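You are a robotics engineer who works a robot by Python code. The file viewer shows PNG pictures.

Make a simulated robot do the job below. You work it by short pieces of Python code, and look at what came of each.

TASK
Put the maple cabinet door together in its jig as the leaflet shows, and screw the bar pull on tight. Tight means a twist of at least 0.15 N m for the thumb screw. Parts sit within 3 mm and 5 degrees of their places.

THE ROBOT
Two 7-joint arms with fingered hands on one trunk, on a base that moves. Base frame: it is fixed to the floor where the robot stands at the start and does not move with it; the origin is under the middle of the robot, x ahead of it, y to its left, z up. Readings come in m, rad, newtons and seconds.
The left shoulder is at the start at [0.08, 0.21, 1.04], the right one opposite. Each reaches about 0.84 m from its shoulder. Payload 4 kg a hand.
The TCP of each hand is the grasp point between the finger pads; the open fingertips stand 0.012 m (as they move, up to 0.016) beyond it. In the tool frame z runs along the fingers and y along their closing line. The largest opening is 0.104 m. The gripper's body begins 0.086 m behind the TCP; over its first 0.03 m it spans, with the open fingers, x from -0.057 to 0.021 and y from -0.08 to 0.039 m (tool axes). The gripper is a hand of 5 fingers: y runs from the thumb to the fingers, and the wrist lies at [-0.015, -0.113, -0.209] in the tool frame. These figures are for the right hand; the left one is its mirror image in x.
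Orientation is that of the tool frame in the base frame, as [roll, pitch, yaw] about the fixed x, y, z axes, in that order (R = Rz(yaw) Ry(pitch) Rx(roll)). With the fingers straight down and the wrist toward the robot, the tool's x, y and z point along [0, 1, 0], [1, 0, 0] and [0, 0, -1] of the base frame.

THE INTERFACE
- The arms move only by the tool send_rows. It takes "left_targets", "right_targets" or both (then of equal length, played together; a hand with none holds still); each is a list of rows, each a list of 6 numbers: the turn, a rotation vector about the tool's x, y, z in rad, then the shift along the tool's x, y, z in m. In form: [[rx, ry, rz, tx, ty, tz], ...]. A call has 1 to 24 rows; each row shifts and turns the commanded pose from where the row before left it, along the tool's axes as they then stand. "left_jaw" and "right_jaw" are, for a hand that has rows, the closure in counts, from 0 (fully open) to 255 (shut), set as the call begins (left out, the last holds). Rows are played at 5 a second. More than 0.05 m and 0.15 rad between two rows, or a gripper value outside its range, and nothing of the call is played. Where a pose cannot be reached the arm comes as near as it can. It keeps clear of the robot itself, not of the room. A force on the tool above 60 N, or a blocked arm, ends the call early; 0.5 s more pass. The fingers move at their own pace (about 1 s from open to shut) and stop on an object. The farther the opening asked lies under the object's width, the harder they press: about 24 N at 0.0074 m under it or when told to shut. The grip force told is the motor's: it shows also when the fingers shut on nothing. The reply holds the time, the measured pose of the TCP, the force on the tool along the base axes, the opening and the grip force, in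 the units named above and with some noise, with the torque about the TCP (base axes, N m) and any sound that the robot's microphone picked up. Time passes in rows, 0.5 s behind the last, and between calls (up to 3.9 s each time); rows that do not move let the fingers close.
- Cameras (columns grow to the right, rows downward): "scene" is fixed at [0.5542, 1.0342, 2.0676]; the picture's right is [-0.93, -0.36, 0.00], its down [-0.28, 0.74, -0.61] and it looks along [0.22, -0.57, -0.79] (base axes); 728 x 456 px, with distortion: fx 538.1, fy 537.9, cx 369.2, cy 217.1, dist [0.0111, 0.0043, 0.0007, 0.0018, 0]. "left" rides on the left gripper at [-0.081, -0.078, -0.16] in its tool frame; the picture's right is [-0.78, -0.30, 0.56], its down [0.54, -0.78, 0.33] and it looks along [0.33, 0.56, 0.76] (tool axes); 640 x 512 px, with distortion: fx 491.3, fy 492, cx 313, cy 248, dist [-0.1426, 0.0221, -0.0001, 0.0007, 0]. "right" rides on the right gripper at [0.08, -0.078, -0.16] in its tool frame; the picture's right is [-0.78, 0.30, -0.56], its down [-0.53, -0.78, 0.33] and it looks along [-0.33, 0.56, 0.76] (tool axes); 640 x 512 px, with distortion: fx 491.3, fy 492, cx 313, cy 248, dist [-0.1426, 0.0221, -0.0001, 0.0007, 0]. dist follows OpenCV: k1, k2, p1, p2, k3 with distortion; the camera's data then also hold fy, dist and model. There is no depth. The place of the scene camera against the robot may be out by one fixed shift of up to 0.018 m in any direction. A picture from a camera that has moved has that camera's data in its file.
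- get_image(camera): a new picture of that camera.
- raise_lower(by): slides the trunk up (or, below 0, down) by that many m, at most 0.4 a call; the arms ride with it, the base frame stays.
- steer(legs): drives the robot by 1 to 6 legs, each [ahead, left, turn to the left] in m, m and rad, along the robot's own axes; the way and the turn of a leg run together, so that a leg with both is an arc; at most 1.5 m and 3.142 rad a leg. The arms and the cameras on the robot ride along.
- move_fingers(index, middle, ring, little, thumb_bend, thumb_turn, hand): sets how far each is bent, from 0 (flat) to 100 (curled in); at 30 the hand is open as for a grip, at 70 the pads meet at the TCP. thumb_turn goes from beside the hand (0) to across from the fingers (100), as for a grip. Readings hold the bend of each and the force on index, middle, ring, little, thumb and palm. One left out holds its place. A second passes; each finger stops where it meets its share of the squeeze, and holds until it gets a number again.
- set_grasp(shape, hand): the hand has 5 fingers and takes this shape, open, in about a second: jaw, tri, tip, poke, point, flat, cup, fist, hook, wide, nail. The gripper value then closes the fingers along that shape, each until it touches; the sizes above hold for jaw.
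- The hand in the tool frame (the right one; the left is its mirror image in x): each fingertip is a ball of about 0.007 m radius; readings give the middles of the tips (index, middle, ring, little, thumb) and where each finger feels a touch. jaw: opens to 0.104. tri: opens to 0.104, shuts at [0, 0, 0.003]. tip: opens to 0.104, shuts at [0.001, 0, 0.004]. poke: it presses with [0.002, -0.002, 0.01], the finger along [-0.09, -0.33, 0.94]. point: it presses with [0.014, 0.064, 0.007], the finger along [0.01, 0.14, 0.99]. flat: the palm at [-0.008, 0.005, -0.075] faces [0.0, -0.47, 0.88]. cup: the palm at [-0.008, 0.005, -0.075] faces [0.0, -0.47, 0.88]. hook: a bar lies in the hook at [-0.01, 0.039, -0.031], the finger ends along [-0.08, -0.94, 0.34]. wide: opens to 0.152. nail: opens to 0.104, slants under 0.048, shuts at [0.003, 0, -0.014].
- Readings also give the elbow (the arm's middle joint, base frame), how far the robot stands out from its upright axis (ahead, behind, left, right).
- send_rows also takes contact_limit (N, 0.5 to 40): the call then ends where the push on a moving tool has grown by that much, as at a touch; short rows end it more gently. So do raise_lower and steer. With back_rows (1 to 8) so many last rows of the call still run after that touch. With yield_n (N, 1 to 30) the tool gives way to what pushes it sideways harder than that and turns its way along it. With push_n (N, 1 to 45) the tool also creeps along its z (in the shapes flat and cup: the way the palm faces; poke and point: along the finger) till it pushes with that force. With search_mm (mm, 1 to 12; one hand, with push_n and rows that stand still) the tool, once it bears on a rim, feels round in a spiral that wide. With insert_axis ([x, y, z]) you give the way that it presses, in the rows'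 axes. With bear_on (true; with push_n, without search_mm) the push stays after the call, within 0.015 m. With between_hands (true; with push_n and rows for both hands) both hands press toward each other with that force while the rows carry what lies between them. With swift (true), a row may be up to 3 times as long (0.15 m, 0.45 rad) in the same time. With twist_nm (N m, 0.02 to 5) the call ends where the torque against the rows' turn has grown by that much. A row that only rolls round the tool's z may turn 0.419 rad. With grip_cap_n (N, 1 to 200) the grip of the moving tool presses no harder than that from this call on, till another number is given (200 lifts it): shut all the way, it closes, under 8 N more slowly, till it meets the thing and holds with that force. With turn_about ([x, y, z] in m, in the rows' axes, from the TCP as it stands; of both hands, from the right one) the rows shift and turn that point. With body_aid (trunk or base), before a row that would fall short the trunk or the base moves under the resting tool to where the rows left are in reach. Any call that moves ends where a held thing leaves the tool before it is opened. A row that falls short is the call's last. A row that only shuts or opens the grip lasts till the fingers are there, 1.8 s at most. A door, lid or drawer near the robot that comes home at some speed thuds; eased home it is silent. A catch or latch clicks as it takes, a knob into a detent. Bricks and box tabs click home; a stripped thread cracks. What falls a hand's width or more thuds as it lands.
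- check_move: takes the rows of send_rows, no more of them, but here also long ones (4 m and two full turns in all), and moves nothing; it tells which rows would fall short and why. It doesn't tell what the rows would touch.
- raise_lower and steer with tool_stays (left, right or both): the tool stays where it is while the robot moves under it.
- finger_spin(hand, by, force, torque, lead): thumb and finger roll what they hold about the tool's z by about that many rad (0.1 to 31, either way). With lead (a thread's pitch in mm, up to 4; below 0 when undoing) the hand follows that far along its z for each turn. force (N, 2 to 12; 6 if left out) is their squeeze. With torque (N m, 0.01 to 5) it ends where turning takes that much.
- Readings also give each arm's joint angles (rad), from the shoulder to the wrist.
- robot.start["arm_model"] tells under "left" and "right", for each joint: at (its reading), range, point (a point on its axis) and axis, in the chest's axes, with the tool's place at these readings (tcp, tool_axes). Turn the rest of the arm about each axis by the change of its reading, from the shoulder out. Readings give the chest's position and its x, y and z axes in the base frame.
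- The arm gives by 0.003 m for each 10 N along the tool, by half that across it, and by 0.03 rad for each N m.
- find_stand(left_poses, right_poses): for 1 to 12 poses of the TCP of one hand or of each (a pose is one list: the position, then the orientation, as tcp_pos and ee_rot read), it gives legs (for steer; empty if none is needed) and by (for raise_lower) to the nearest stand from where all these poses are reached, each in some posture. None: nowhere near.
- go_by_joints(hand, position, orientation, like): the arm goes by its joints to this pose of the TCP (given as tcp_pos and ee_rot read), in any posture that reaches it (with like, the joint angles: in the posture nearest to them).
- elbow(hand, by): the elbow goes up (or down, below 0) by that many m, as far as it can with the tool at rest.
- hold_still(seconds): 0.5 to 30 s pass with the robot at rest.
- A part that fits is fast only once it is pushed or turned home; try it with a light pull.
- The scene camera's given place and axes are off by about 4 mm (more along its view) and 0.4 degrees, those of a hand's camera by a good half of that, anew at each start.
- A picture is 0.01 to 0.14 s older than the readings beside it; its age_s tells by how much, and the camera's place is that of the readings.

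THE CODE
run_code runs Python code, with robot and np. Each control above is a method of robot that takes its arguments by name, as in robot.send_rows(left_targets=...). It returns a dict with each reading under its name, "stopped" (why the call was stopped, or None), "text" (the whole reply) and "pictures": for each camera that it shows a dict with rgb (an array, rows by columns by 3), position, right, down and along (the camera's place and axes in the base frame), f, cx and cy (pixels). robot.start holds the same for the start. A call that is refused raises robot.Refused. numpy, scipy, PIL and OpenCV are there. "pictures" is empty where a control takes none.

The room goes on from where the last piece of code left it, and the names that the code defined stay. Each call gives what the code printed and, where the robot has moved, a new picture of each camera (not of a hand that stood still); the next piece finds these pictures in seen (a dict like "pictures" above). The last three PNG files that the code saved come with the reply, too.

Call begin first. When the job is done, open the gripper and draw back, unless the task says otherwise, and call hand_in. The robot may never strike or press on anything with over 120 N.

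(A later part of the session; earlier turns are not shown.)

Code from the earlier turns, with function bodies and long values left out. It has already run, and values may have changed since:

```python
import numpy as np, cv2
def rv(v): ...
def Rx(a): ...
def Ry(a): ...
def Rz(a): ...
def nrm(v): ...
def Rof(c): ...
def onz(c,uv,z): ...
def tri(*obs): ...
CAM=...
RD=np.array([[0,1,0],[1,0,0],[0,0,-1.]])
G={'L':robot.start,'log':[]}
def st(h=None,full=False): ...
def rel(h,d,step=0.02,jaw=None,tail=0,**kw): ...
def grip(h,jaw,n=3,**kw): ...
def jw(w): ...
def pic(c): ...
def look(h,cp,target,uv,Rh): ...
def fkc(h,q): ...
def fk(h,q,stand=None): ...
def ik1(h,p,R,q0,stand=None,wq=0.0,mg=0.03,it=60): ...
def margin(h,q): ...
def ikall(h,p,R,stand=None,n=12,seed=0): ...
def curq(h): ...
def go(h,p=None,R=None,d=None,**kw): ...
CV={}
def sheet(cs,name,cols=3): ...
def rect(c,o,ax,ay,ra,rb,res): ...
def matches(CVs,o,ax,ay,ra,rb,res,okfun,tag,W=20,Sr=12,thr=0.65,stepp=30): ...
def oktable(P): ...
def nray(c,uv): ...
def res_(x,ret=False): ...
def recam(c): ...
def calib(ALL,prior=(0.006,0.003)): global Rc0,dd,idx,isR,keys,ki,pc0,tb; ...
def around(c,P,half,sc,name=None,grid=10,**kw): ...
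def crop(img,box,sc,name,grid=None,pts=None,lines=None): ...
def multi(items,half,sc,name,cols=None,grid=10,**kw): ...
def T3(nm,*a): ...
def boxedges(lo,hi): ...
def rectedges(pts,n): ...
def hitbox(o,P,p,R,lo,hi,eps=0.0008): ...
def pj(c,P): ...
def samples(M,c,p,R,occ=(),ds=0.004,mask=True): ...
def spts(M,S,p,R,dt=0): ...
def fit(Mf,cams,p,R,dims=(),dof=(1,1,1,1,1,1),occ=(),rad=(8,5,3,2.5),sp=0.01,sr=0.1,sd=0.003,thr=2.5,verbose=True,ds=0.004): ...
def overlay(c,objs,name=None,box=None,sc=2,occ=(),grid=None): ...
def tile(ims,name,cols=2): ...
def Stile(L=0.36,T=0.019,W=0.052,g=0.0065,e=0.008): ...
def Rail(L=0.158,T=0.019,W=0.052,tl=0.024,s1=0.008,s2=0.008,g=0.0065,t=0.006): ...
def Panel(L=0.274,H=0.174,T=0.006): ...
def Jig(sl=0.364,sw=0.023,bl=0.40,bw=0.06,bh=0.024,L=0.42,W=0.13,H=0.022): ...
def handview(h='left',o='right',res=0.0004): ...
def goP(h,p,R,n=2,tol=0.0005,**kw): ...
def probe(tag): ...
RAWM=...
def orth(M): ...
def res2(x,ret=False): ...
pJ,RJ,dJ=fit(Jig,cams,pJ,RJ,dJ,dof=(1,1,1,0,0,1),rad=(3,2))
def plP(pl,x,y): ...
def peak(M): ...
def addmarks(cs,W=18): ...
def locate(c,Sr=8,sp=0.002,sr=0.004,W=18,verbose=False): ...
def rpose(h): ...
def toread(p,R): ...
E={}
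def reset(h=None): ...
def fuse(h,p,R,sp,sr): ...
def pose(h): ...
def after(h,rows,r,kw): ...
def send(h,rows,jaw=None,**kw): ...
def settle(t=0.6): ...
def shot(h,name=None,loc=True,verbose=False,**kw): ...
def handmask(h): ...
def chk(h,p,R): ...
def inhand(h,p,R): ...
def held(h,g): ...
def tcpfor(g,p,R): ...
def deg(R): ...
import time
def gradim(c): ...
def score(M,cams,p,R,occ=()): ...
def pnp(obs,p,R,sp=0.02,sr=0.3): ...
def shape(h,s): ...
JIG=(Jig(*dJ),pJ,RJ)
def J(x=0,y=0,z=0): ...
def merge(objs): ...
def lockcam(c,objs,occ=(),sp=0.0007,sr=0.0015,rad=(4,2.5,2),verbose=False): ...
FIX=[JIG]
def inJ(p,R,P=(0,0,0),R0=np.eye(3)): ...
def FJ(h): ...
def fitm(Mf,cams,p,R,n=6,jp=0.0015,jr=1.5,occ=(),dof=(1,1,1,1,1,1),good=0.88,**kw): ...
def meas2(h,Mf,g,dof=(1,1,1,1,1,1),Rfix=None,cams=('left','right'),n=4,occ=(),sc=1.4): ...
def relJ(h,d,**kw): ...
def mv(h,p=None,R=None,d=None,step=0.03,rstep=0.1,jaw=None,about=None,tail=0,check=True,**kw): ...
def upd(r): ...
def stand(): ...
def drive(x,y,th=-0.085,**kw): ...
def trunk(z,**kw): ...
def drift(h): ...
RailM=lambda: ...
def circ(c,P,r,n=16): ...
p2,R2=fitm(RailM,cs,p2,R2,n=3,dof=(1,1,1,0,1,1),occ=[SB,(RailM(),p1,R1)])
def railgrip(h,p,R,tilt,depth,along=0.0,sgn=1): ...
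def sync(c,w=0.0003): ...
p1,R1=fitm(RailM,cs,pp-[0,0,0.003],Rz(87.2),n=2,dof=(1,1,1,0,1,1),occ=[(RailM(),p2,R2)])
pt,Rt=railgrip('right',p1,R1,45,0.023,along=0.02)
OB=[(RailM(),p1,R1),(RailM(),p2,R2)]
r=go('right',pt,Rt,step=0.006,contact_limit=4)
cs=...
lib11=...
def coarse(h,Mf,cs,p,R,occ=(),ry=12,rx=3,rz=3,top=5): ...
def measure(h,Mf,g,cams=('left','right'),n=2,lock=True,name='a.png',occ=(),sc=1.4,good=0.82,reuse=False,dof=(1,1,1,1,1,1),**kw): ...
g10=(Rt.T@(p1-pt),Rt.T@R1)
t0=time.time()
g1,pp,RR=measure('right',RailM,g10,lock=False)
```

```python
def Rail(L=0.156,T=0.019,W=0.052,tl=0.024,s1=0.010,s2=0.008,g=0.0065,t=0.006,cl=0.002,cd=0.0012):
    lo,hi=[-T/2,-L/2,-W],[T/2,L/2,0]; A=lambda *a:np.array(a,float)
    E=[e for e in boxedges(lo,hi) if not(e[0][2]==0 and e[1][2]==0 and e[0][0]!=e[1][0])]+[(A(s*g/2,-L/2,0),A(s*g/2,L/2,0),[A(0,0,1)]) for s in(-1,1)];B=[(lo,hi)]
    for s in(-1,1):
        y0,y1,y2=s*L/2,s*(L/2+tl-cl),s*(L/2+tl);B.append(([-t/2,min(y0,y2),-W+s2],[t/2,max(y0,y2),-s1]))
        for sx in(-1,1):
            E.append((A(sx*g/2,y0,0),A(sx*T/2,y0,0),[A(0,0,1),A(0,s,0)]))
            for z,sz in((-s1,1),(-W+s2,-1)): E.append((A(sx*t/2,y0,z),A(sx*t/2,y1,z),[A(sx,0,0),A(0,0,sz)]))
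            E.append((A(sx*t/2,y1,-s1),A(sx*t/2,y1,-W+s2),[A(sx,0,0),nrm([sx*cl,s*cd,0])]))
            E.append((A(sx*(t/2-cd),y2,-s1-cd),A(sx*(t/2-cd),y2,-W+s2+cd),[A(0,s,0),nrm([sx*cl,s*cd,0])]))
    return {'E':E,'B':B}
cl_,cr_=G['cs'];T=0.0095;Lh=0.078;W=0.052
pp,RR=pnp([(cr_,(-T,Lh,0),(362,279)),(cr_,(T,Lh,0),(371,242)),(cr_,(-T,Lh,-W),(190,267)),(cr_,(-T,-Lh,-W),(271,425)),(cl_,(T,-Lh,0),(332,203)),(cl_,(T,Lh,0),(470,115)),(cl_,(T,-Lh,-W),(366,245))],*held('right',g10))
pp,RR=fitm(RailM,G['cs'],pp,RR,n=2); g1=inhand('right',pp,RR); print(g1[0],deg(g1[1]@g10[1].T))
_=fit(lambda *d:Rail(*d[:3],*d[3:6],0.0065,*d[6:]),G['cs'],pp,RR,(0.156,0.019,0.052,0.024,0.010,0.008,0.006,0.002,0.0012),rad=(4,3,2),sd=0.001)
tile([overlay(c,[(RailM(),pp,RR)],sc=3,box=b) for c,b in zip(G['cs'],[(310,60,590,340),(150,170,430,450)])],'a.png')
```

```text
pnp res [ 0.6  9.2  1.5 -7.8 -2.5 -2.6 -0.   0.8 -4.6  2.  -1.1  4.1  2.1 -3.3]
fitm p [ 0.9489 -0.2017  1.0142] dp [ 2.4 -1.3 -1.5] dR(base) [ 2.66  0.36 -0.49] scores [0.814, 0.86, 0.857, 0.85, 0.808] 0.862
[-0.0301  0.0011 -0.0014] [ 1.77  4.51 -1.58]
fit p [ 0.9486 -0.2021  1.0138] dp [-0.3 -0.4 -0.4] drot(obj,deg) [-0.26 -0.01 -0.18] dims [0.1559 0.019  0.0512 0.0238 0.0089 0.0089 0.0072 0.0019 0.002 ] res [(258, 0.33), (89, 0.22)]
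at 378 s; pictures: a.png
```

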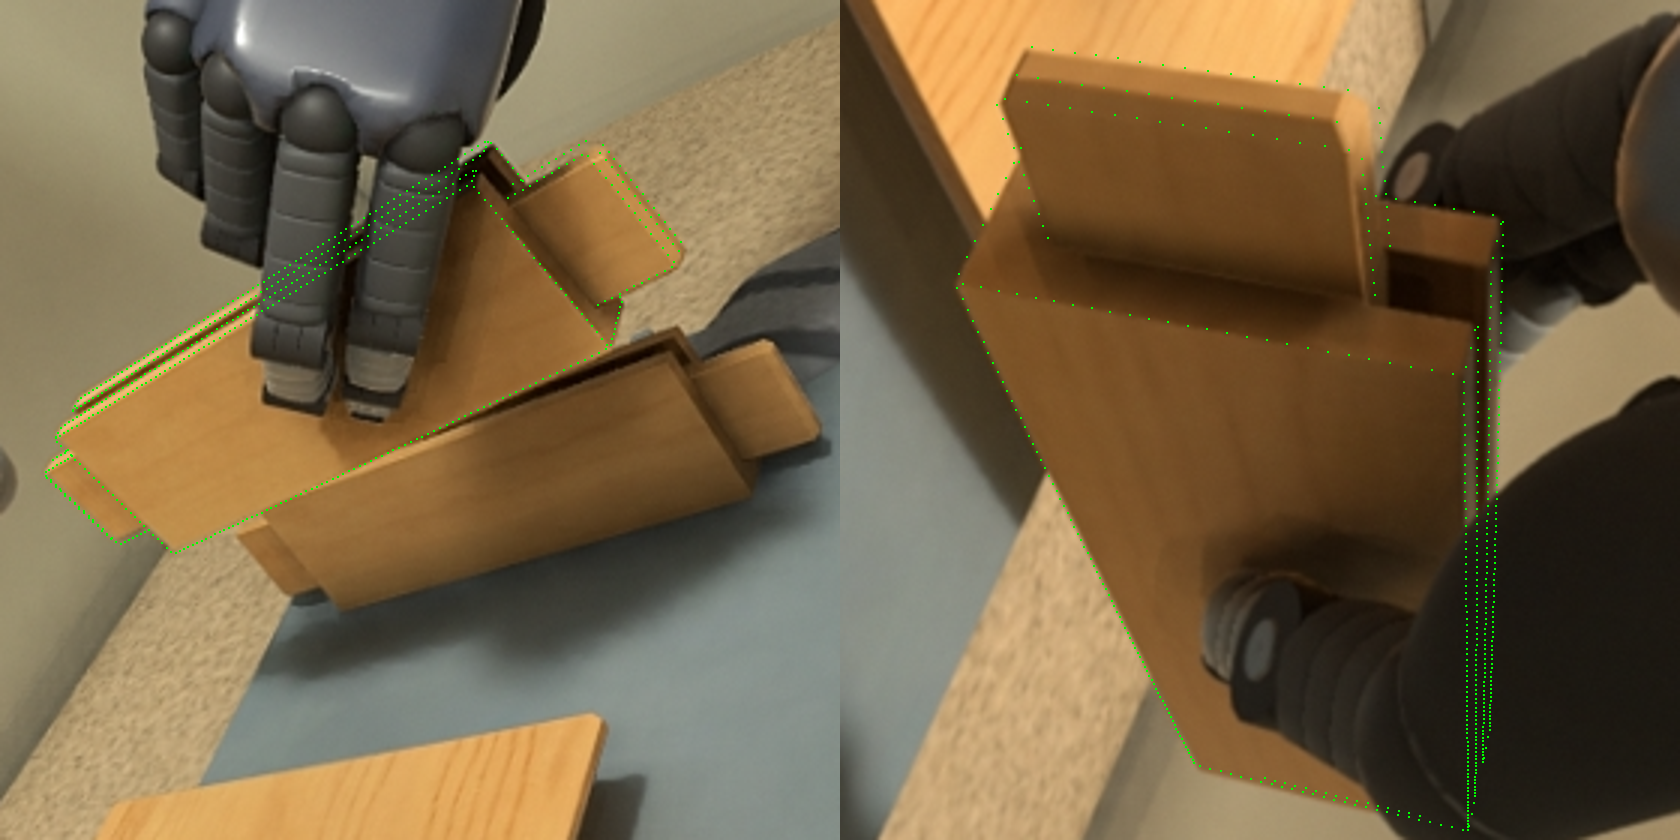

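```python
STA=(Stile(),J(-0.0002,0,0.0288),RJ); FIX=[JIG,STA]
RL=RJ@Rx(90); ZS=0.0288
go('left',[0.74,0.38,1.10],RJ@Ry(-15)@RD)
rel('right',[-0.08,0,0.09],step=0.02)
pt,Rt=tcpfor(g1,[0.78,-0.06,1.12],RL); print(pt,Rt[:,2],Rt[:,1])
go('right',pt,Rt,step=0.02,rstep=0.07); st(full=True)
```

```text
[ 0.7821 -0.0362  1.1385] [ 0.092   0.6428 -0.7605] [ 0.9905 -0.1372  0.0039]
left p [0.7403 0.3801 1.0993] z [ 0.26  -0.027 -0.965] y [ 0.961 -0.092  0.261] F [0.2, 0.7, 0.2] T [-0.03, -0.02, -0.01] open 0.0975 g 0.1 ff [0.0, 0.0, 0.1, 0.0, 0.1, 0.0]
   q [1.693, 0.714, -0.663, 2.217, 1.187, -1.726, -0.152] elbow [0.4402, 0.3998, 1.0058] bend [30.0, 30.0, 95.0, 96.0, 34.0, 97.0] 
   tips [[-0.0095, 0.0582, 0.0031], [0.0087, 0.0594, 0.0039], [0.0258, -0.0067, -0.0559], [0.0373, -0.009, -0.0619], [-0.0001, -0.0589, 0.0019]] 
right p [ 0.7825 -0.0375  1.1378] z [ 0.09   0.641 -0.762] y [ 0.991 -0.133  0.005] F [-0.6, 0.2, -1.2] T [-0.03, -0.03, -0.04] open 0.0127 g 24.7 ff [10.8, 11.6, 0.1, 0.0, 22.0, 0.1]
   q [0.188, 0.716, -0.471, 2.231, 0.578, -1.854, 1.1] elbow [0.5965, -0.2619, 1.0069] bend [66.0, 66.0, 100.0, 100.0, 64.0, 100.0] 
   tips [[0.009, 0.0132, 0.0035], [-0.0078, 0.013, 0.0042], [-0.0253, -0.004, -0.0656], [-0.0377, -0.0044, -0.0698], [0.0012, -0.015, 0.0029]] 
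base [0.3581, 0.0124, -0.073] chest [0.3641, 0.0111, 1.2423] t 393.9
at 394 s; pictures: scene, right, left
```

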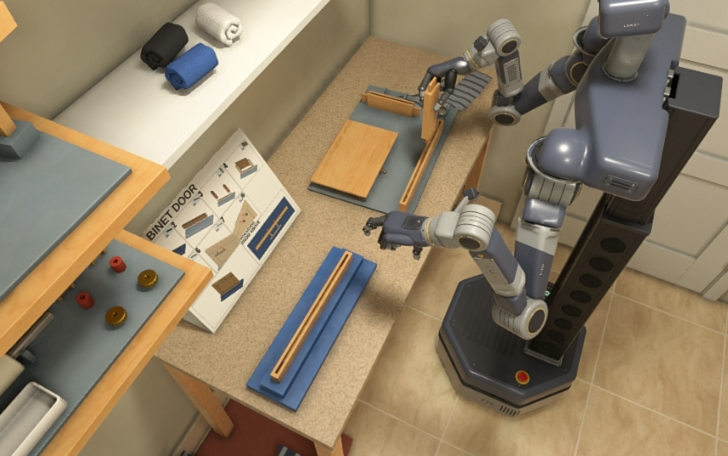

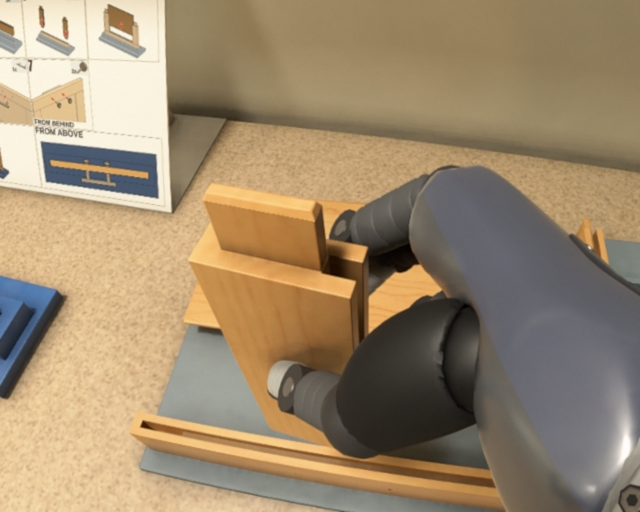

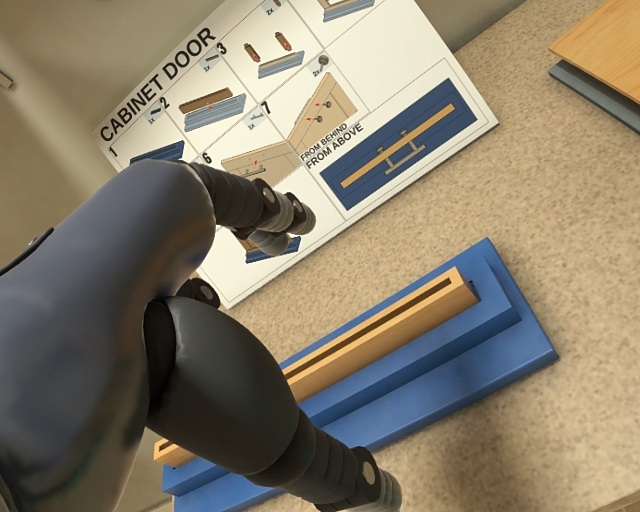

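```python
drive(0.38,0.44,-0.073)
p,R=look('left',[0.68,0.90,1.09],J(0,0.15,0.08),(480,230),Rz(-60)@Ry(-25)@RD); print(p,R[:,2],R[:,1],chk('left',p,R))
pL=J(0,0.128,ZS+0.078)
pt,Rt=tcpfor(g1,pL+[0,0,0.06],RL); print(pt,chk('right',pt,Rt),chk('right',pt-[0,0,0.06],Rt))
```

```text
stand [ 0.3789  0.4392 -0.053 ] [0.3821, 0.4403, 1.2424]
[0.851  0.8233 1.0383] [ 0.4864 -0.5068 -0.7117] [ 0.3909 -0.6023  0.696 ] every row is in reach
[0.899  0.6667 1.0907] every row is in reach every row is in reach
at 400 s; pictures: scene, right, left
```

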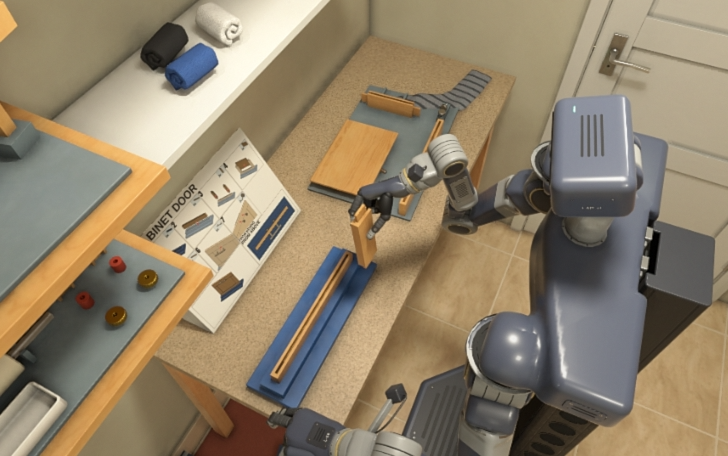

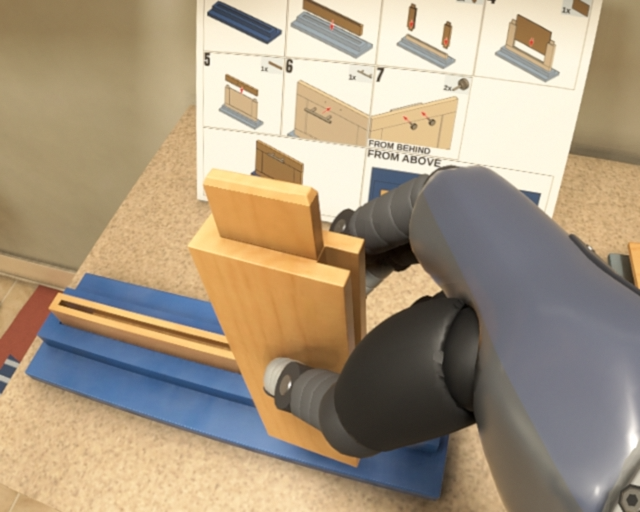

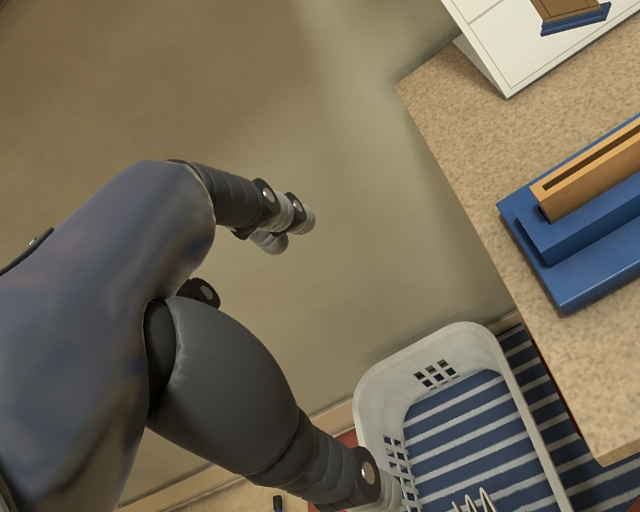

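```python
print('board foot',onz(seen['left'],(278,505),0),onz(CV['L6'],(168,440),0),onz(CV['L6'],(222,462),0),onz(CV['L6'],(185,510),0))
go('left',p,R)
go('right',pt+[0,0,0.02],Rt,step=0.02); go('right',pt-[0,0,0.02],Rt,step=0.015); settle(1)
g1,pp,RR=measure('right',RailM,g1,good=0.75)
def tipinfo(p,R,R0): print('tenon tip',inJ(p,R,(0,-0.102,-0.027),R0)[0]-[0,0,ZS*1000],'shoulder',inJ(p,R,(0,-0.078,-0.027))[0]-[0,0,ZS*1000],'rot',inJ(p,R,R0=RJ.T@R0)[1])
tipinfo(pp,RR,RL)
```

```text
board foot [1.2726 1.7127 0.    ] [1.3465 2.3334 0.    ] [1.1336 2.0562 0.    ] [1.0619 2.3852 0.    ]
fitm p [0.8978 0.6435 1.0515] dp [ 0.7  0.2 -0.2] dR(base) [1.64 0.31 0.25] scores [0.772, 0.79, 0.8, 0.753, 0.806] 0.787
fitm p [0.898  0.6435 1.0524] dp [-0.  -0.  -0.1] dR(base) [ 0.11  0.05 -0.05] scores [0.852, 0.848, 0.852, 0.791, 0.78] 0.852
  in hand [-29.4   1.9  -1.8] turned (tool axes) [0.97 1.63 0.33]
tenon tip [ -0.6 158.7  17. ] shoulder [ -0.3 158.   41. ] rot [1.64 0.83 0.51]
at 416 s; pictures: scene, right, left, a.png
```

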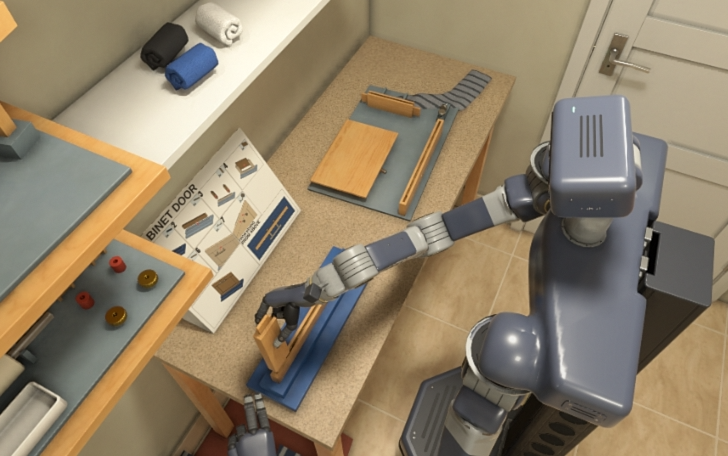

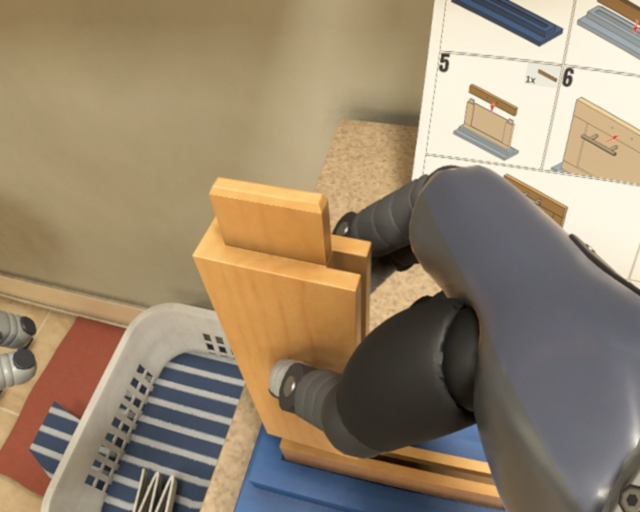

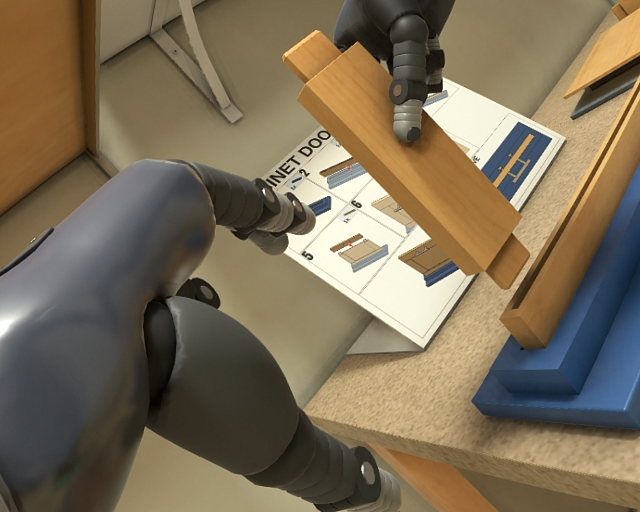

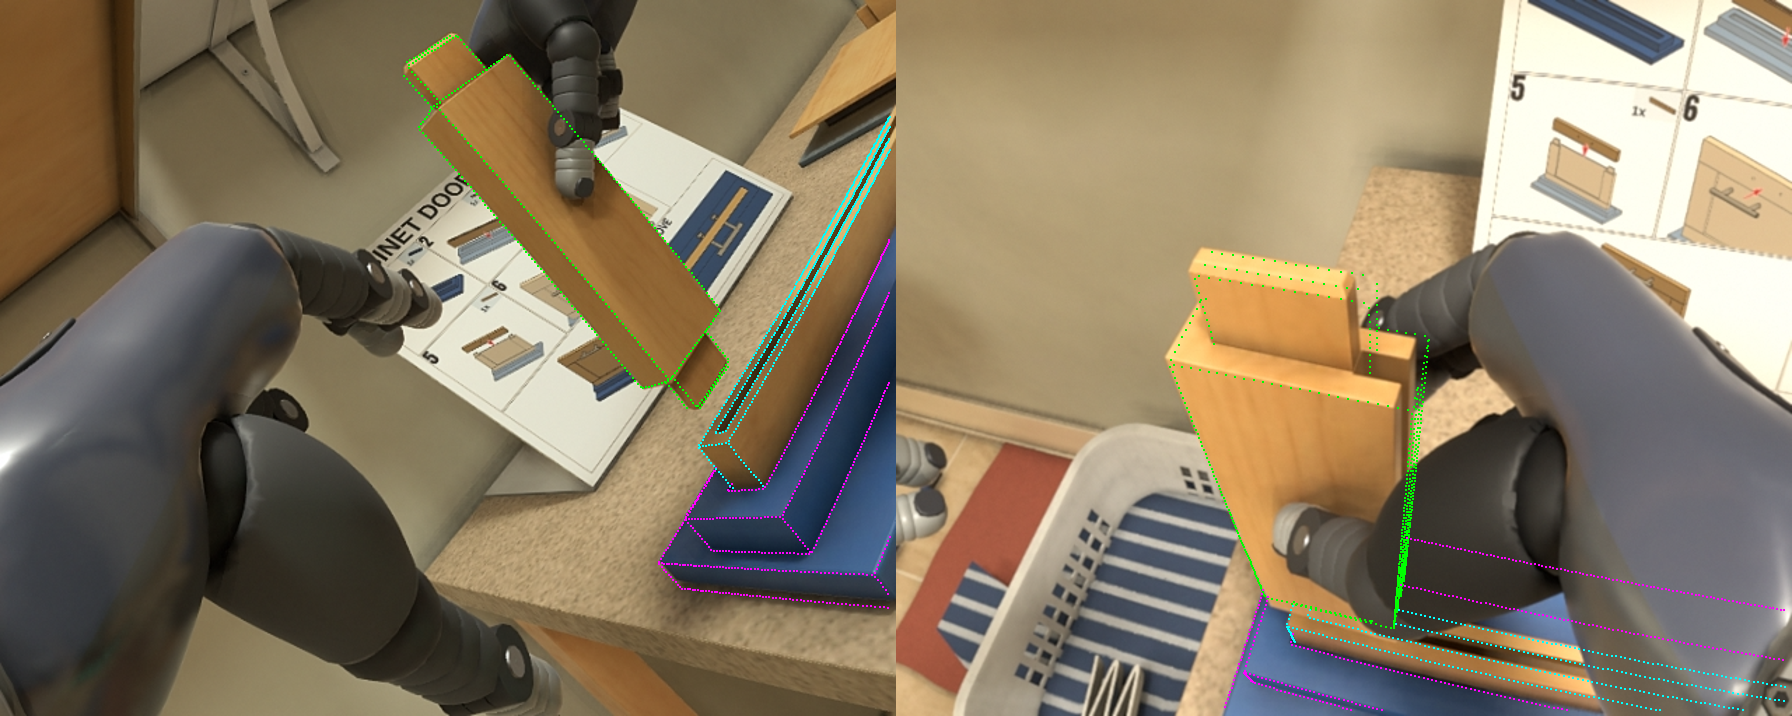

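```python
cl_,cr_=G['cs']
for c in G['cs']: print(c['h'],c['located'],((c['position']-c['raw'][0])*1000).round(1),deg(Rof(c)@c['raw'][1].T))
pa_,Ra_=pnp([(cr_,(-T,Lh,0),(359.5,273.5)),(cr_,(T,Lh,0),(371,241.5)),(cr_,(-T,Lh,-W),(194,254.5)),(cr_,(-T,-Lh,-W),(266.5,430)),(cr_,(T,Lh,-W),(216,216))],pp,RR)
print(inJ(pa_,Ra_,R0=RJ.T@RL),inJ(pp,RR,R0=RJ.T@RL))
pb_,Rb_,d_=fit(Rail,[cr_],pa_,Ra_,(0.156,0.019,0.052,0.024,0.010,0.008),rad=(6,4,2),sd=0.0007,ds=0.002); print(inJ(pb_,Rb_,R0=RJ.T@RL))
pc_,Rc_,d2_=fit(Rail,[cl_],pp,RR,(0.156,0.019,0.052,0.024,0.010,0.008),rad=(3,2),sd=0.0007,ds=0.002); print(inJ(pc_,Rc_,R0=RJ.T@RL))
tile([overlay(cl_,[(Rail(*d2_),pc_,Rc_)],sc=3,box=(270,20,550,300)),overlay(cr_,[(Rail(*d_),pb_,Rb_)],sc=3,box=(150,170,430,450))],'a.png')
```

```text
left (np.float64(0.0004842718305706062), np.float64(0.0007262587427767046)) [2.8 1.4 0.5] [-0.3  -0.06 -0.5 ]
right (np.float64(0.0017755884101271417), np.float64(0.004234688572378389)) [ 2.6 -0.1  3. ] [ 0.13 -0.09  0.01]
pnp res [-1.1  7.1 -2.2 -8.   2.5  1.6 -0.7  1.3  1.4 -2.1]
(array([  5.1, 131. , 140.4]), array([-0.1 ,  3.37,  1.89])) (array([  1.1, 128.8, 147. ]), array([1.64, 0.83, 0.51]))
fit p [0.8936 0.6442 1.0547] dp [-8.6 -1.1  8.8] drot(obj,deg) [ 0.18 -4.09  1.07] dims [0.1561 0.0179 0.05   0.0237 0.0106 0.0083] res [(206, 0.18)]
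(array([ -3.4, 129. , 149.2]), array([-0.02,  2.3 , -2.2 ]))
fit p [0.8965 0.645  1.0519] dp [-1.5  1.5 -0.5] drot(obj,deg) [-1.64 -0.32  2.08] dims [0.1561 0.0187 0.0517 0.0239 0.0104 0.0085] res [(417, 0.22)]
(array([ -0.6, 130.1, 146.5]), array([ 0.01, -1.25,  0.18]))
at 416 s; pictures: a.png
```

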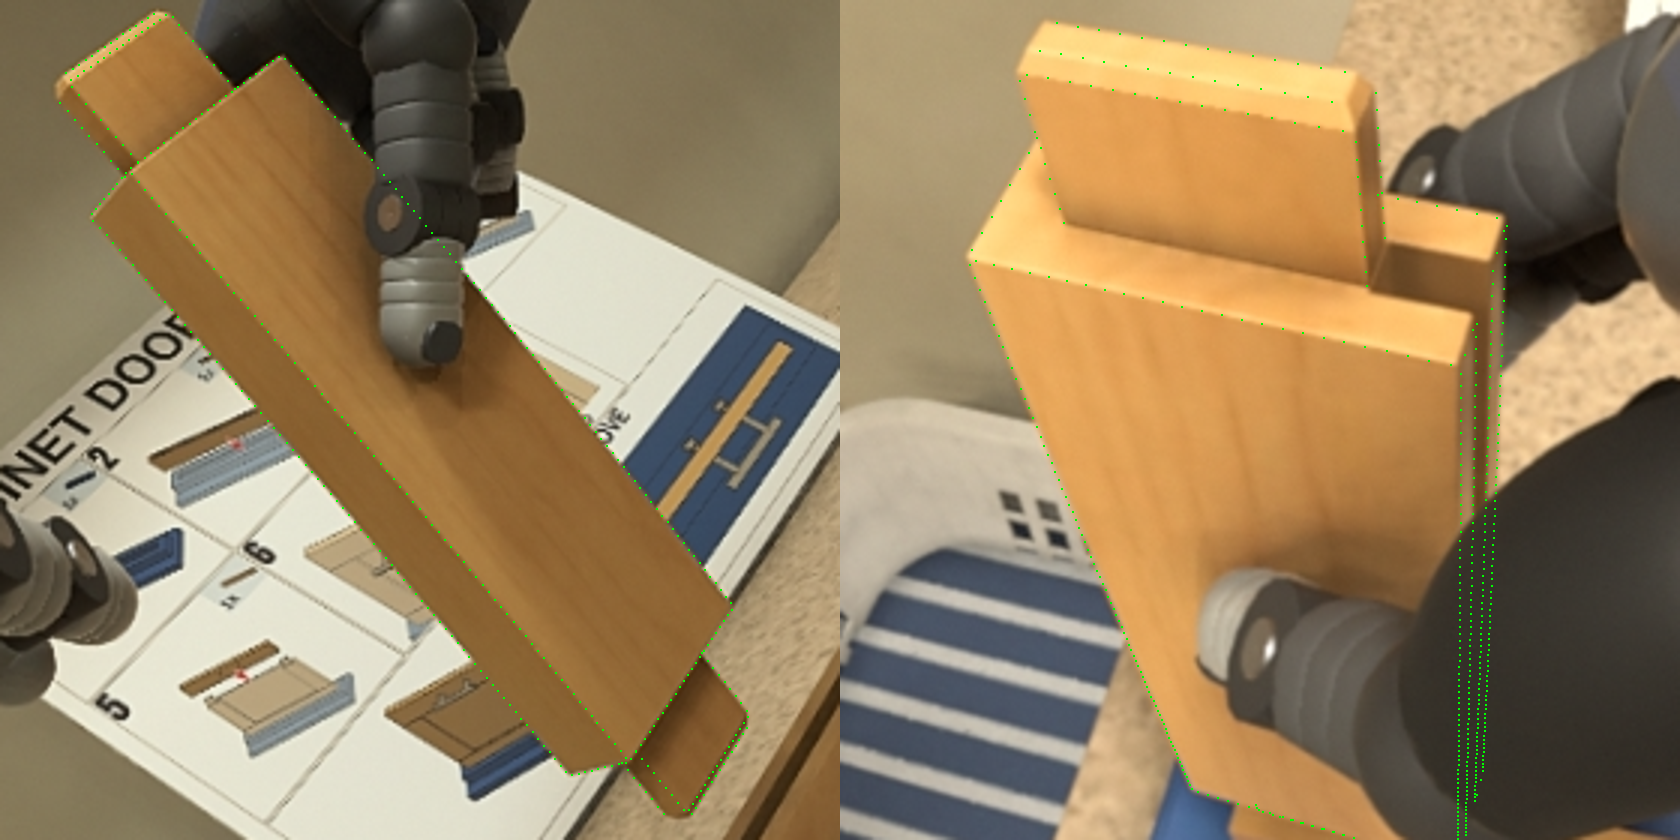

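```python
src=open('lib6.py').read()
f0=src[src.index('def fit('):src.index('def overlay(')]
f0=f0.replace("for r in rad:\n","for r0 in rad:\n").replace("""            S=samples(M,c,pp,RR,occ,ds)
            if not S: continue
""","""            k_=float(np.clip(0.32/np.linalg.norm(pp-c['position']),1,2.2)) if r0>2.6 and not M.get('world') else 1.0; r=r0*k_
            S=samples(M,c,pp,RR,occ,ds/(1.5 if np.linalg.norm(pp-c['position'])<0.22 and not M.get('world') else 1))
            if not S: continue
""").replace("f_scale=max(0.7,r/4)","f_scale=max(0.7,r0/3)")
exec(f0); open('lib6b.py','w').write(f0)
_merge=merge
def merge(objs): M=_merge(objs); M['world']=True; return M
dR=(0.156,0.019,0.052,0.024,0.0104,0.0083)
def measure(h,Mf,g,cams=('left','right'),n=2,lock=True,name='a.png',occ=(),sc=1.4,good=0.82,reuse=False,dof=(1,1,1,1,1,1),**kw):
    cs=G['cs'] if reuse else [shot(k) for k in cams]; G['cs']=cs; p0,R0=held(h,g); oc=FIX+list(occ)
    if lock and not reuse:
        for c in cs: lockcam(c,FIX,occ=[(Mf(),p0,R0)])
    cands=[]
    p,R=fitm(Mf,cs,p0,R0,n=n,occ=oc,dof=dof); cands.append((G['score'],p,R))
    if G['score']<0.9:
        far=[c for c in cs if c['h']!=h]
        if far and len(cs)>1:
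            p_,R_,_=fit(Mf,far,p,R,occ=oc,dof=dof,rad=(6,4,2),sp=0.002,sr=0.03,verbose=False); p_,R_=fitm(Mf,cs,p_,R_,n=n,occ=oc,dof=dof); cands.append((G['score'],p_,R_))
    if max(c[0] for c in cands)<good+0.03 and all(dof):
        p_,R_=coarse(h,Mf,cs,p0,R0,oc,**kw);p_,R_=fitm(Mf,cs,p_,R_,n=n,occ=oc); cands.append((G['score'],p_,R_))
    G['score'],p,R=max(cands,key=lambda t:t[0])
    if name: tile([overlay(c,[(Mf(),p,R)]+oc,sc=sc) for c in cs],name)
    if G['score']<good: raise RuntimeError('poor fit %.2f'%G['score'])
    g2=inhand(h,p,R); print('  score %.3f in hand'%G['score'],(g2[0]*1000).round(1),'turned (tool axes)',deg(g2[1]@g[1].T))
    return g2,p,R
g1,pp,RR=measure('right',RailM,inhand('right',pc_,Rc_),reuse=True); tipinfo(pp,RR,RL)
```

```text
fitm p [0.8975 0.6439 1.0518] dp [ 1.  -1.2 -0.1] dR(base) [1.23 1.16 0.18] scores [0.722, 0.726, 0.79, 0.715, 0.783] 0.792
fitm p [0.898  0.6435 1.0525] dp [ 1.1 -1.   0.7] dR(base) [1.52 1.75 0.04] scores [0.749, 0.751, 0.849, 0.719, 0.841] 0.845
fitm p [0.898  0.6435 1.0525] dp [-0.1 -0.  -0.1] dR(base) [ 0.08  0.02 -0.09] scores [0.852, 0.85, 0.852, 0.849, 0.779] 0.849
  score 0.849 in hand [-29.4   1.9  -1.9] turned (tool axes) [1.86 1.51 1.13]
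tenon tip [ -0.6 158.6  17.1] shoulder [ -0.3 157.9  41.1] rot [1.6  0.84 0.52]
at 416 s; pictures: a.png
```

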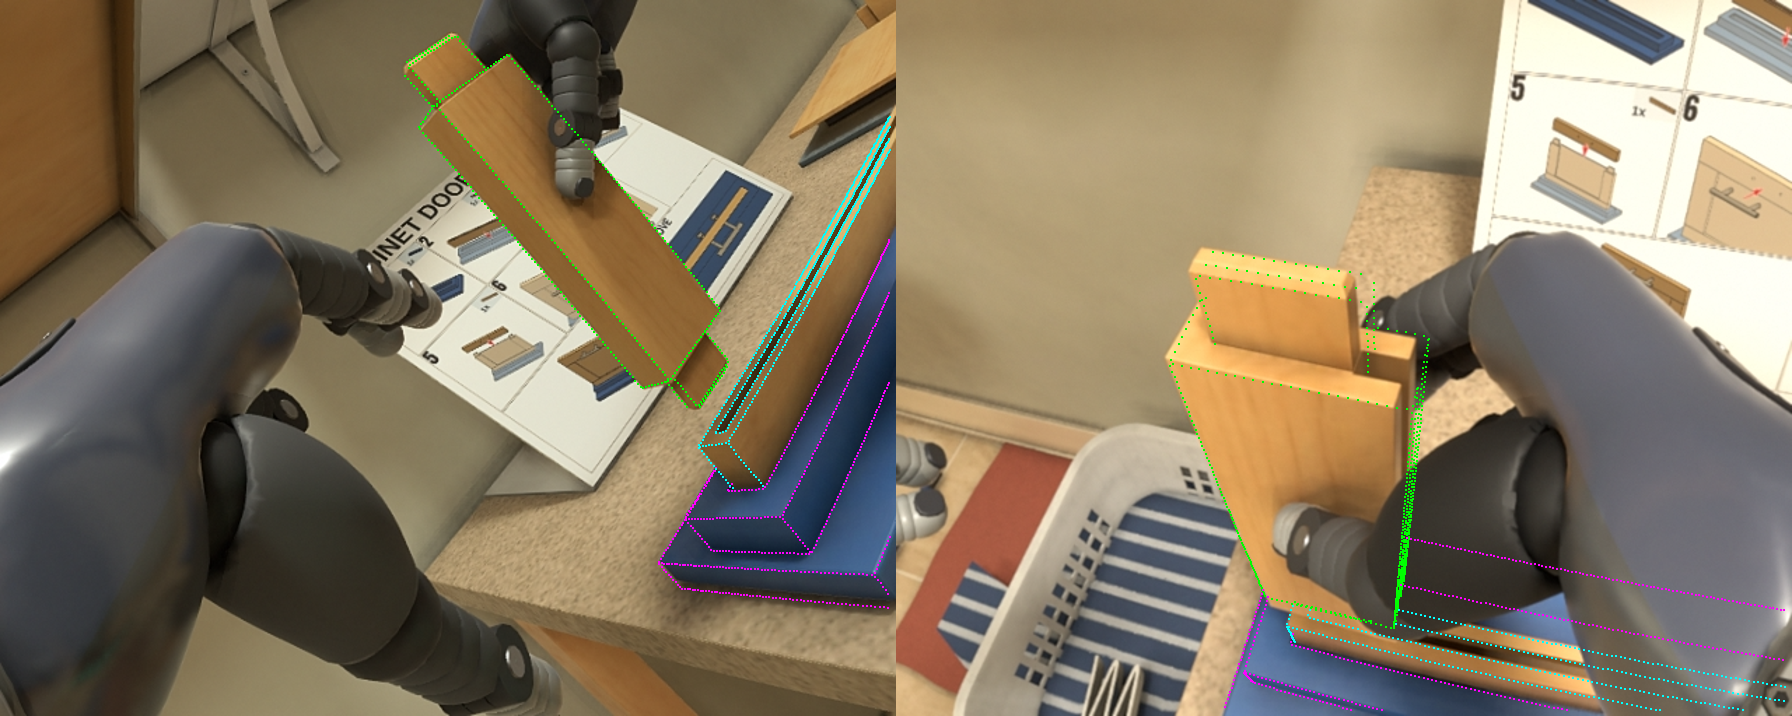

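```python
oR=[(cr_,(-T,Lh,0),(355,291.3)),(cr_,(T,Lh,0),(371.3,241.7)),(cr_,(-T,Lh,-W),(192.7,255)),(cr_,(-T,-Lh,-W),(267.5,432.5)),(cr_,(-0.00325,Lh,0),(360,274.3)),(cr_,(0.00325,Lh,0),(366.3,256.7))]
oL=[(cl_,(-T,Lh,0),(363.5,38)),(cl_,(-T,Lh,-W),(312.5,77)),(cl_,(T,Lh,-W),(299.7,91.3)),(cl_,(T,-Lh,-W),(459.5,277.5)),(cl_,(-T,-Lh,-W),(479,273)),(cl_,(-T,-Lh,0),(514,221.5))]
for o_ in (oR,oL,oR+oL):
    a,b=pnp(o_,pp,RR); print(inJ(a,b,R0=RJ.T@RL))
print(tri((cr_,(355,291.3)),(cl_,(363.5,38))),tri((cr_,(192.7,255)),(cl_,(312.5,77))),tri((cr_,(267.5,432.5)),(cl_,(479,273))))
print(cr_['age_s'],cl_['age_s'],np.abs(cr_['rgb'].astype(int)-seen['right']['rgb']).mean() if 'right' in seen else '')
```

```text
pnp res [-0.2 -0.2 -0.1  0.1 -0.1 -0.   0.  -0.   0.5 -0.3 -0.2  0.5]
(array([ -0.8, 129.1, 144.3]), array([-0.82,  3.11, -2.92]))
pnp res [ 0.2 -0.1  0.  -0.6 -0.   0.8 -0.6  0.3  0.2 -0.1  0.1 -0.4]
(array([  0.2, 129.2, 146.5]), array([ 0.06, -1.13,  0.33]))
pnp res [ 2.6  1.6  0.8 -1.  -4.4  3.1 -2.6 -5.   2.7  0.5  1.3  0.3 -3.2  1.7 -4.3  2.  -2.6  3.7  1.3 -0.3  1.2 -1.1  2.8 -2.1]
(array([ -0.1, 129.5, 147. ]), array([ 0.23,  1.27, -1.07]))
(array([0.8881, 0.6448, 1.1306]), array([0.0015, 0.0015])) (array([0.8951, 0.6943, 1.1309]), array([0.0013, 0.0013])) (array([0.8911, 0.697 , 0.974 ]), array([0.002, 0.002]))
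0.038 0.025 8.06886698404948
at 416 s; pictures: none, as the robot has not moved
```

```python
def track(h,box,n=12,dt=0.5):
    x0,y0,x1,y1=box; ref=None
    for i in range(n):
        settle(dt); c=pic(h); g=cv2.cvtColor(c['rgb'],cv2.COLOR_RGB2GRAY).astype(np.float32)
        if ref is None: ref=g[y0:y1,x0:x1]
        q=peak(cv2.matchTemplate(g[y0-25:y1+25,x0-25:x1+25],ref,cv2.TM_CCOEFF_NORMED)); L=G['L']
        print(L['time'],np.round(q,2) if q else None,L[h+'_finger forces'],L[h+'_fingertips'][0],L[h+'_fingertips'][1],L[h+'_fingertips'][4],L[h+'_opening'])
track('right',(290,185,375,300))
```

```text
418.0 [ 0.01 -0.    1.  ] [11.5, 11.0, 0.0, 0.0, 22.6, 0.1] [0.0073, 0.0146, 0.0039] [-0.0072, 0.013, 0.0026] [0.0001, -0.0139, 0.0033] 0.0125
418.6 [ 0. -0.  1.] [11.5, 11.0, 0.0, 0.1, 22.5, 0.2] [0.0073, 0.0146, 0.0039] [-0.0072, 0.013, 0.0026] [0.0001, -0.0139, 0.0033] 0.0125
419.2 [ 0.01 -0.    1.  ] [11.6, 11.1, 0.0, 0.0, 22.6, 0.1] [0.0073, 0.0146, 0.0039] [-0.0072, 0.013, 0.0026] [0.0001, -0.0139, 0.0033] 0.0125
419.8 [ 0.01 -0.    1.  ] [11.6, 11.2, 0.0, 0.0, 22.6, 0.1] [0.0073, 0.0146, 0.0039] [-0.0072, 0.013, 0.0026] [0.0001, -0.0139, 0.0033] 0.0125
420.4 [0. 0. 1.] [11.5, 11.1, 0.0, 0.0, 22.6, 0.0] [0.0073, 0.0146, 0.0039] [-0.0072, 0.013, 0.0026] [0.0001, -0.0139, 0.0033] 0.0125
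421.0 [ 0. -0.  1.] [11.5, 11.1, 0.0, 0.0, 22.7, 0.0] [0.0073, 0.0146, 0.0039] [-0.0072, 0.013, 0.0026] [0.0001, -0.0139, 0.0033] 0.0125
421.6 [ 0. -0.  1.] [11.6, 11.2, 0.0, 0.0, 22.6, 0.0] [0.0073, 0.0146, 0.0039] [-0.0072, 0.013, 0.0026] [0.0001, -0.0139, 0.0033] 0.0125
422.2 [-0.23  4.4   0.84] [11.1, 12.3, 0.0, 0.1, 23.4, 0.1] [0.0101, 0.0134, 0.0031] [-0.0067, 0.0129, 0.0037] [-0.0002, -0.0149, 0.0028] 0.0121
422.8 [-0.4   4.32  0.83] [10.5, 12.7, 0.0, 0.0, 23.2, 0.0] [0.0101, 0.0134, 0.0031] [-0.0067, 0.0129, 0.0037] [-0.0002, -0.0149, 0.0028] 0.0121
423.4 [ 6.11 -1.67  0.87] [10.8, 10.1, 0.0, 0.0, 21.0, 0.0] [0.0097, 0.0139, 0.003] [-0.0098, 0.0141, 0.0034] [0.0009, -0.0137, 0.0036] 0.0123
424.0 [ 6.55 -0.2   0.85] [10.2, 11.3, 0.0, 0.0, 21.6, 0.0] [0.0097, 0.0139, 0.003] [-0.0089, 0.014, 0.0035] [0.0009, -0.0137, 0.0036] 0.0127
424.6 [ 6.58 -0.2   0.85] [10.2, 11.3, 0.1, 0.0, 21.5, 0.0] [0.0097, 0.0139, 0.003] [-0.0089, 0.014, 0.0035] [0.0009, -0.0137, 0.0036] 0.0127
at 425 s; pictures: scene
```

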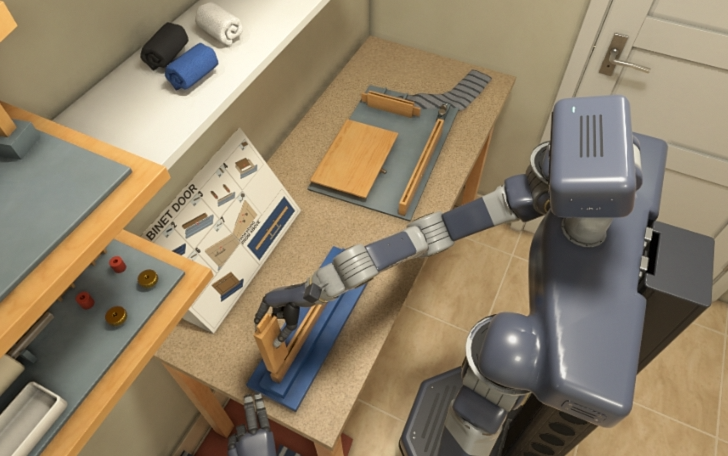

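```python
def track(h,box,n=20,dt=1.0):
    x0,y0,x1,y1=box; ref=None; out=[]
    for i in range(n):
        settle(dt); c=pic(h); g=cv2.cvtColor(c['rgb'],cv2.COLOR_RGB2GRAY).astype(np.float32)
        if ref is None: ref=g[y0:y1,x0:x1]
        q=peak(cv2.matchTemplate(g[y0-25:y1+25,x0-25:x1+25],ref,cv2.TM_CCOEFF_NORMED)); L=G['L']
        out.append('(%.1f,%.1f|%.1f,%.1f)'%((q[0],q[1]) +(L[h+'_finger forces'][4],L[h+'_grasp_force'])) if q else 'x')
    print(' '.join(out))
track('right',(290,185,375,300),15)
grip('right',255,3,grip_cap_n=14); track('right',(290,185,375,300),20); st('right')
```

```text
(-0.0,-0.0|21.2,23.7) (1.0,1.1|21.7,23.9) (1.2,1.2|21.7,24.4) (1.2,1.2|21.7,24.0) (-0.1,4.3|21.9,24.0) (0.8,14.1|22.9,24.0) (-6.1,3.9|21.6,24.4) (-7.6,4.8|22.1,24.6) (-7.8,4.9|22.1,24.4) (-8.4,3.5|21.8,24.1) (-8.4,3.5|21.8,24.4) (-8.4,3.5|21.9,23.9) (-8.3,3.5|21.8,24.6) (-7.0,1.8|21.3,23.8) (-7.2,0.1|21.7,24.4)
(-0.0,-0.0|13.1,14.0) (-1.9,3.3|12.5,13.8) (-1.9,3.3|12.5,14.1) (-1.9,3.3|12.5,14.1) (-1.9,3.3|12.4,13.7) (-1.9,3.3|12.5,13.9) (-1.9,3.3|12.5,13.9) (-1.9,3.3|12.5,14.2) (-1.9,3.3|12.5,14.2) (-1.9,3.3|12.5,14.2) (-1.9,3.3|12.6,14.2) (-1.9,3.4|12.5,14.0) (-5.3,6.2|13.0,14.0) (-9.3,3.5|12.8,14.5) (-9.3,3.4|12.9,13.8) (-9.8,1.6|12.8,13.4) (-9.8,1.6|12.7,13.7) (-10.5,-2.3|13.2,13.6) (-5.1,-1.2|12.5,13.8) (-3.8,-1.2|12.5,13.6)
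right p [0.8992 0.6671 1.0701] z [ 0.091  0.643 -0.761] y [ 0.991 -0.135  0.005] F [0.3, 0.3, -0.9] T [0.0, 0.0, 0.04] open 0.0126 g 13.6 ff [6.3, 6.2, 0.0, 0.1, 12.5, 0.0]
at 466 s; pictures: scene
```

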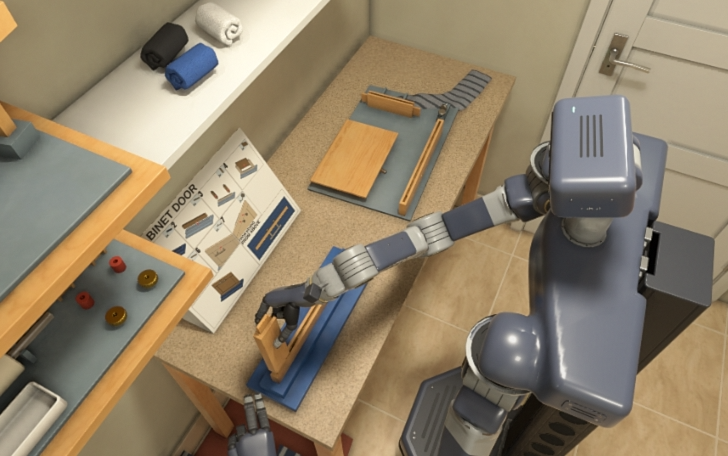

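```python
lib12=r'''
KEEP={}
def mk(h,raw):
    c=dict(raw); c['h']=h; rp,rR=c['position'].copy(),Rof(c); c['raw']=(rp,rR); c['read']=rpose(h)
    if E[h]['freshc']: R=rR@RAWM[h][1].T; fuse(h,rp-R@RAWM[h][0],R,0.0008,0.0016);E[h]['freshc']=False
    c['tcp']=pose(h); recam(c); c['mask']=handmask(h); c['located']=None; return c
def shots(cams=('left','right'),loc=True):
    raws=[pic(k) for k in cams]; cs=[mk(k,r) for k,r in zip(cams,raws)]
    for c in cs:
        if loc is True or (loc and c['h'] in loc):
            s=locate(c); c['located']=s
            if s: R=Rof(c)@CAM[c['h']][1].T;p=c['position']-R@CAM[c['h']][0];c['tcp']=(p,R);fuse(c['h'],p,R,*s)
    return cs
def measure(h,Mf,g,cams=('left','right'),n=2,lock=True,loc=True,name='a.png',occ=(),sc=1.4,good=0.82,reuse=False,dof=(1,1,1,1,1,1),**kw):
    cs=G['cs'] if reuse else shots(cams,loc); G['cs']=cs; p0,R0=held(h,g); oc=FIX+list(occ)
    if lock and not reuse:
        for c in cs:
            if c['h']!=h or lock=='both': lockcam(c,FIX,occ=[(Mf(),p0,R0)]); sync(c)
    cands=[]
    p,R=fitm(Mf,cs,p0,R0,n=n,occ=oc,dof=dof); cands.append((G['score'],p,R))
    if G['score']<good+0.06:
        far=[c for c in cs if c['h']!=h]
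        if far and len(cs)>1:
            p_,R_,_=fit(Mf,far,p,R,occ=oc,dof=dof,rad=(6,4,2),sp=0.002,sr=0.03,verbose=False); p_,R_=fitm(Mf,cs,p_,R_,n=n,occ=oc,dof=dof); cands.append((G['score'],p_,R_))
    if max(c[0] for c in cands)<good+0.02 and all(dof):
        p_,R_=coarse(h,Mf,cs,p0,R0,oc,**kw);p_,R_=fitm(Mf,cs,p_,R_,n=n,occ=oc); cands.append((G['score'],p_,R_))
    G['score'],p,R=max(cands,key=lambda t:t[0]); G['fit']=(p,R)
    if name: tile([overlay(c,[(Mf(),p,R)]+oc,sc=sc) for c in cs],name)
    if G['score']<good: raise RuntimeError('poor fit %.2f'%G['score'])
    g2=inhand(h,p,R); print('  score %.3f in hand'%G['score'],(g2[0]*1000).round(1),'turned (tool axes)',deg(g2[1]@g[1].T))
    return g2,p,R
def quick(h,Mf,g,cams=('left','right'),dof=(1,1,1,1,1,1),occ=(),good=0.85):
    cs=shots(cams,False); G['cs']=cs; p0,R0=held(h,g); oc=FIX+list(occ); best=None
    for rad in((6,4,2),(11,6,3,2),(3,2)):
        p,R,_=fit(Mf,cs,p0,R0,occ=oc,dof=dof,rad=rad,verbose=False,ds=0.007); s=score(Mf(),cs,p,R,oc)
        if best is None or s>best[0]: best=(s,p,R)
        if s>good+0.03: break
    if best[0]<good: return measure(h,Mf,g,cams,reuse=True,name=None,occ=occ,dof=dof,good=good-0.05)
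    G['score']=best[0]; G['fit']=best[1:]; return inhand(h,*best[1:]),best[1],best[2]
def show(Mf,name='a.png',sc=1.4,occ=()): tile([overlay(c,[(Mf(),*G['fit'])]+FIX+list(occ),sc=sc) for c in G['cs']],name)
'''
open('lib12.py','w').write(lib12); exec(lib12)
grip('right',255,3,grip_cap_n=200); settle()
g1,pp,RR=measure('right',RailM,g1); tipinfo(pp,RR,RL)
go('right',*tcpfor(g1,pL+RJ@[0,-0.004,0.024+0.005],RL),step=0.004,rstep=0.03)
t0=time.time(); g1,pp,RR=quick('right',RailM,g1); print(time.time()-t0,G['score']); tipinfo(pp,RR,RL); show(RailM)
```

```text
fitm p [0.8958 0.6445 1.0503] dp [-2.3  0.9 -2.2] dR(base) [-1.29  0.82 -0.8 ] scores [0.822, 0.932, 0.968, 0.968, 0.968] 0.968
  score 0.968 in hand [-30.3  -0.5   0.1] turned (tool axes) [-0.03 -1.39  1.02]
tenon tip [ -3.8 157.   14.3] shoulder [ -3.2 156.9  38.3] rot [ 0.25  1.53 -0.3 ]
3.3910844326019287 0.9472666013347868
tenon tip [ -1.9 149.9   4.7] shoulder [ -1.5 150.   28.7] rot [-0.22  0.93 -1.92]
at 473 s; pictures: scene, right, a.png
```

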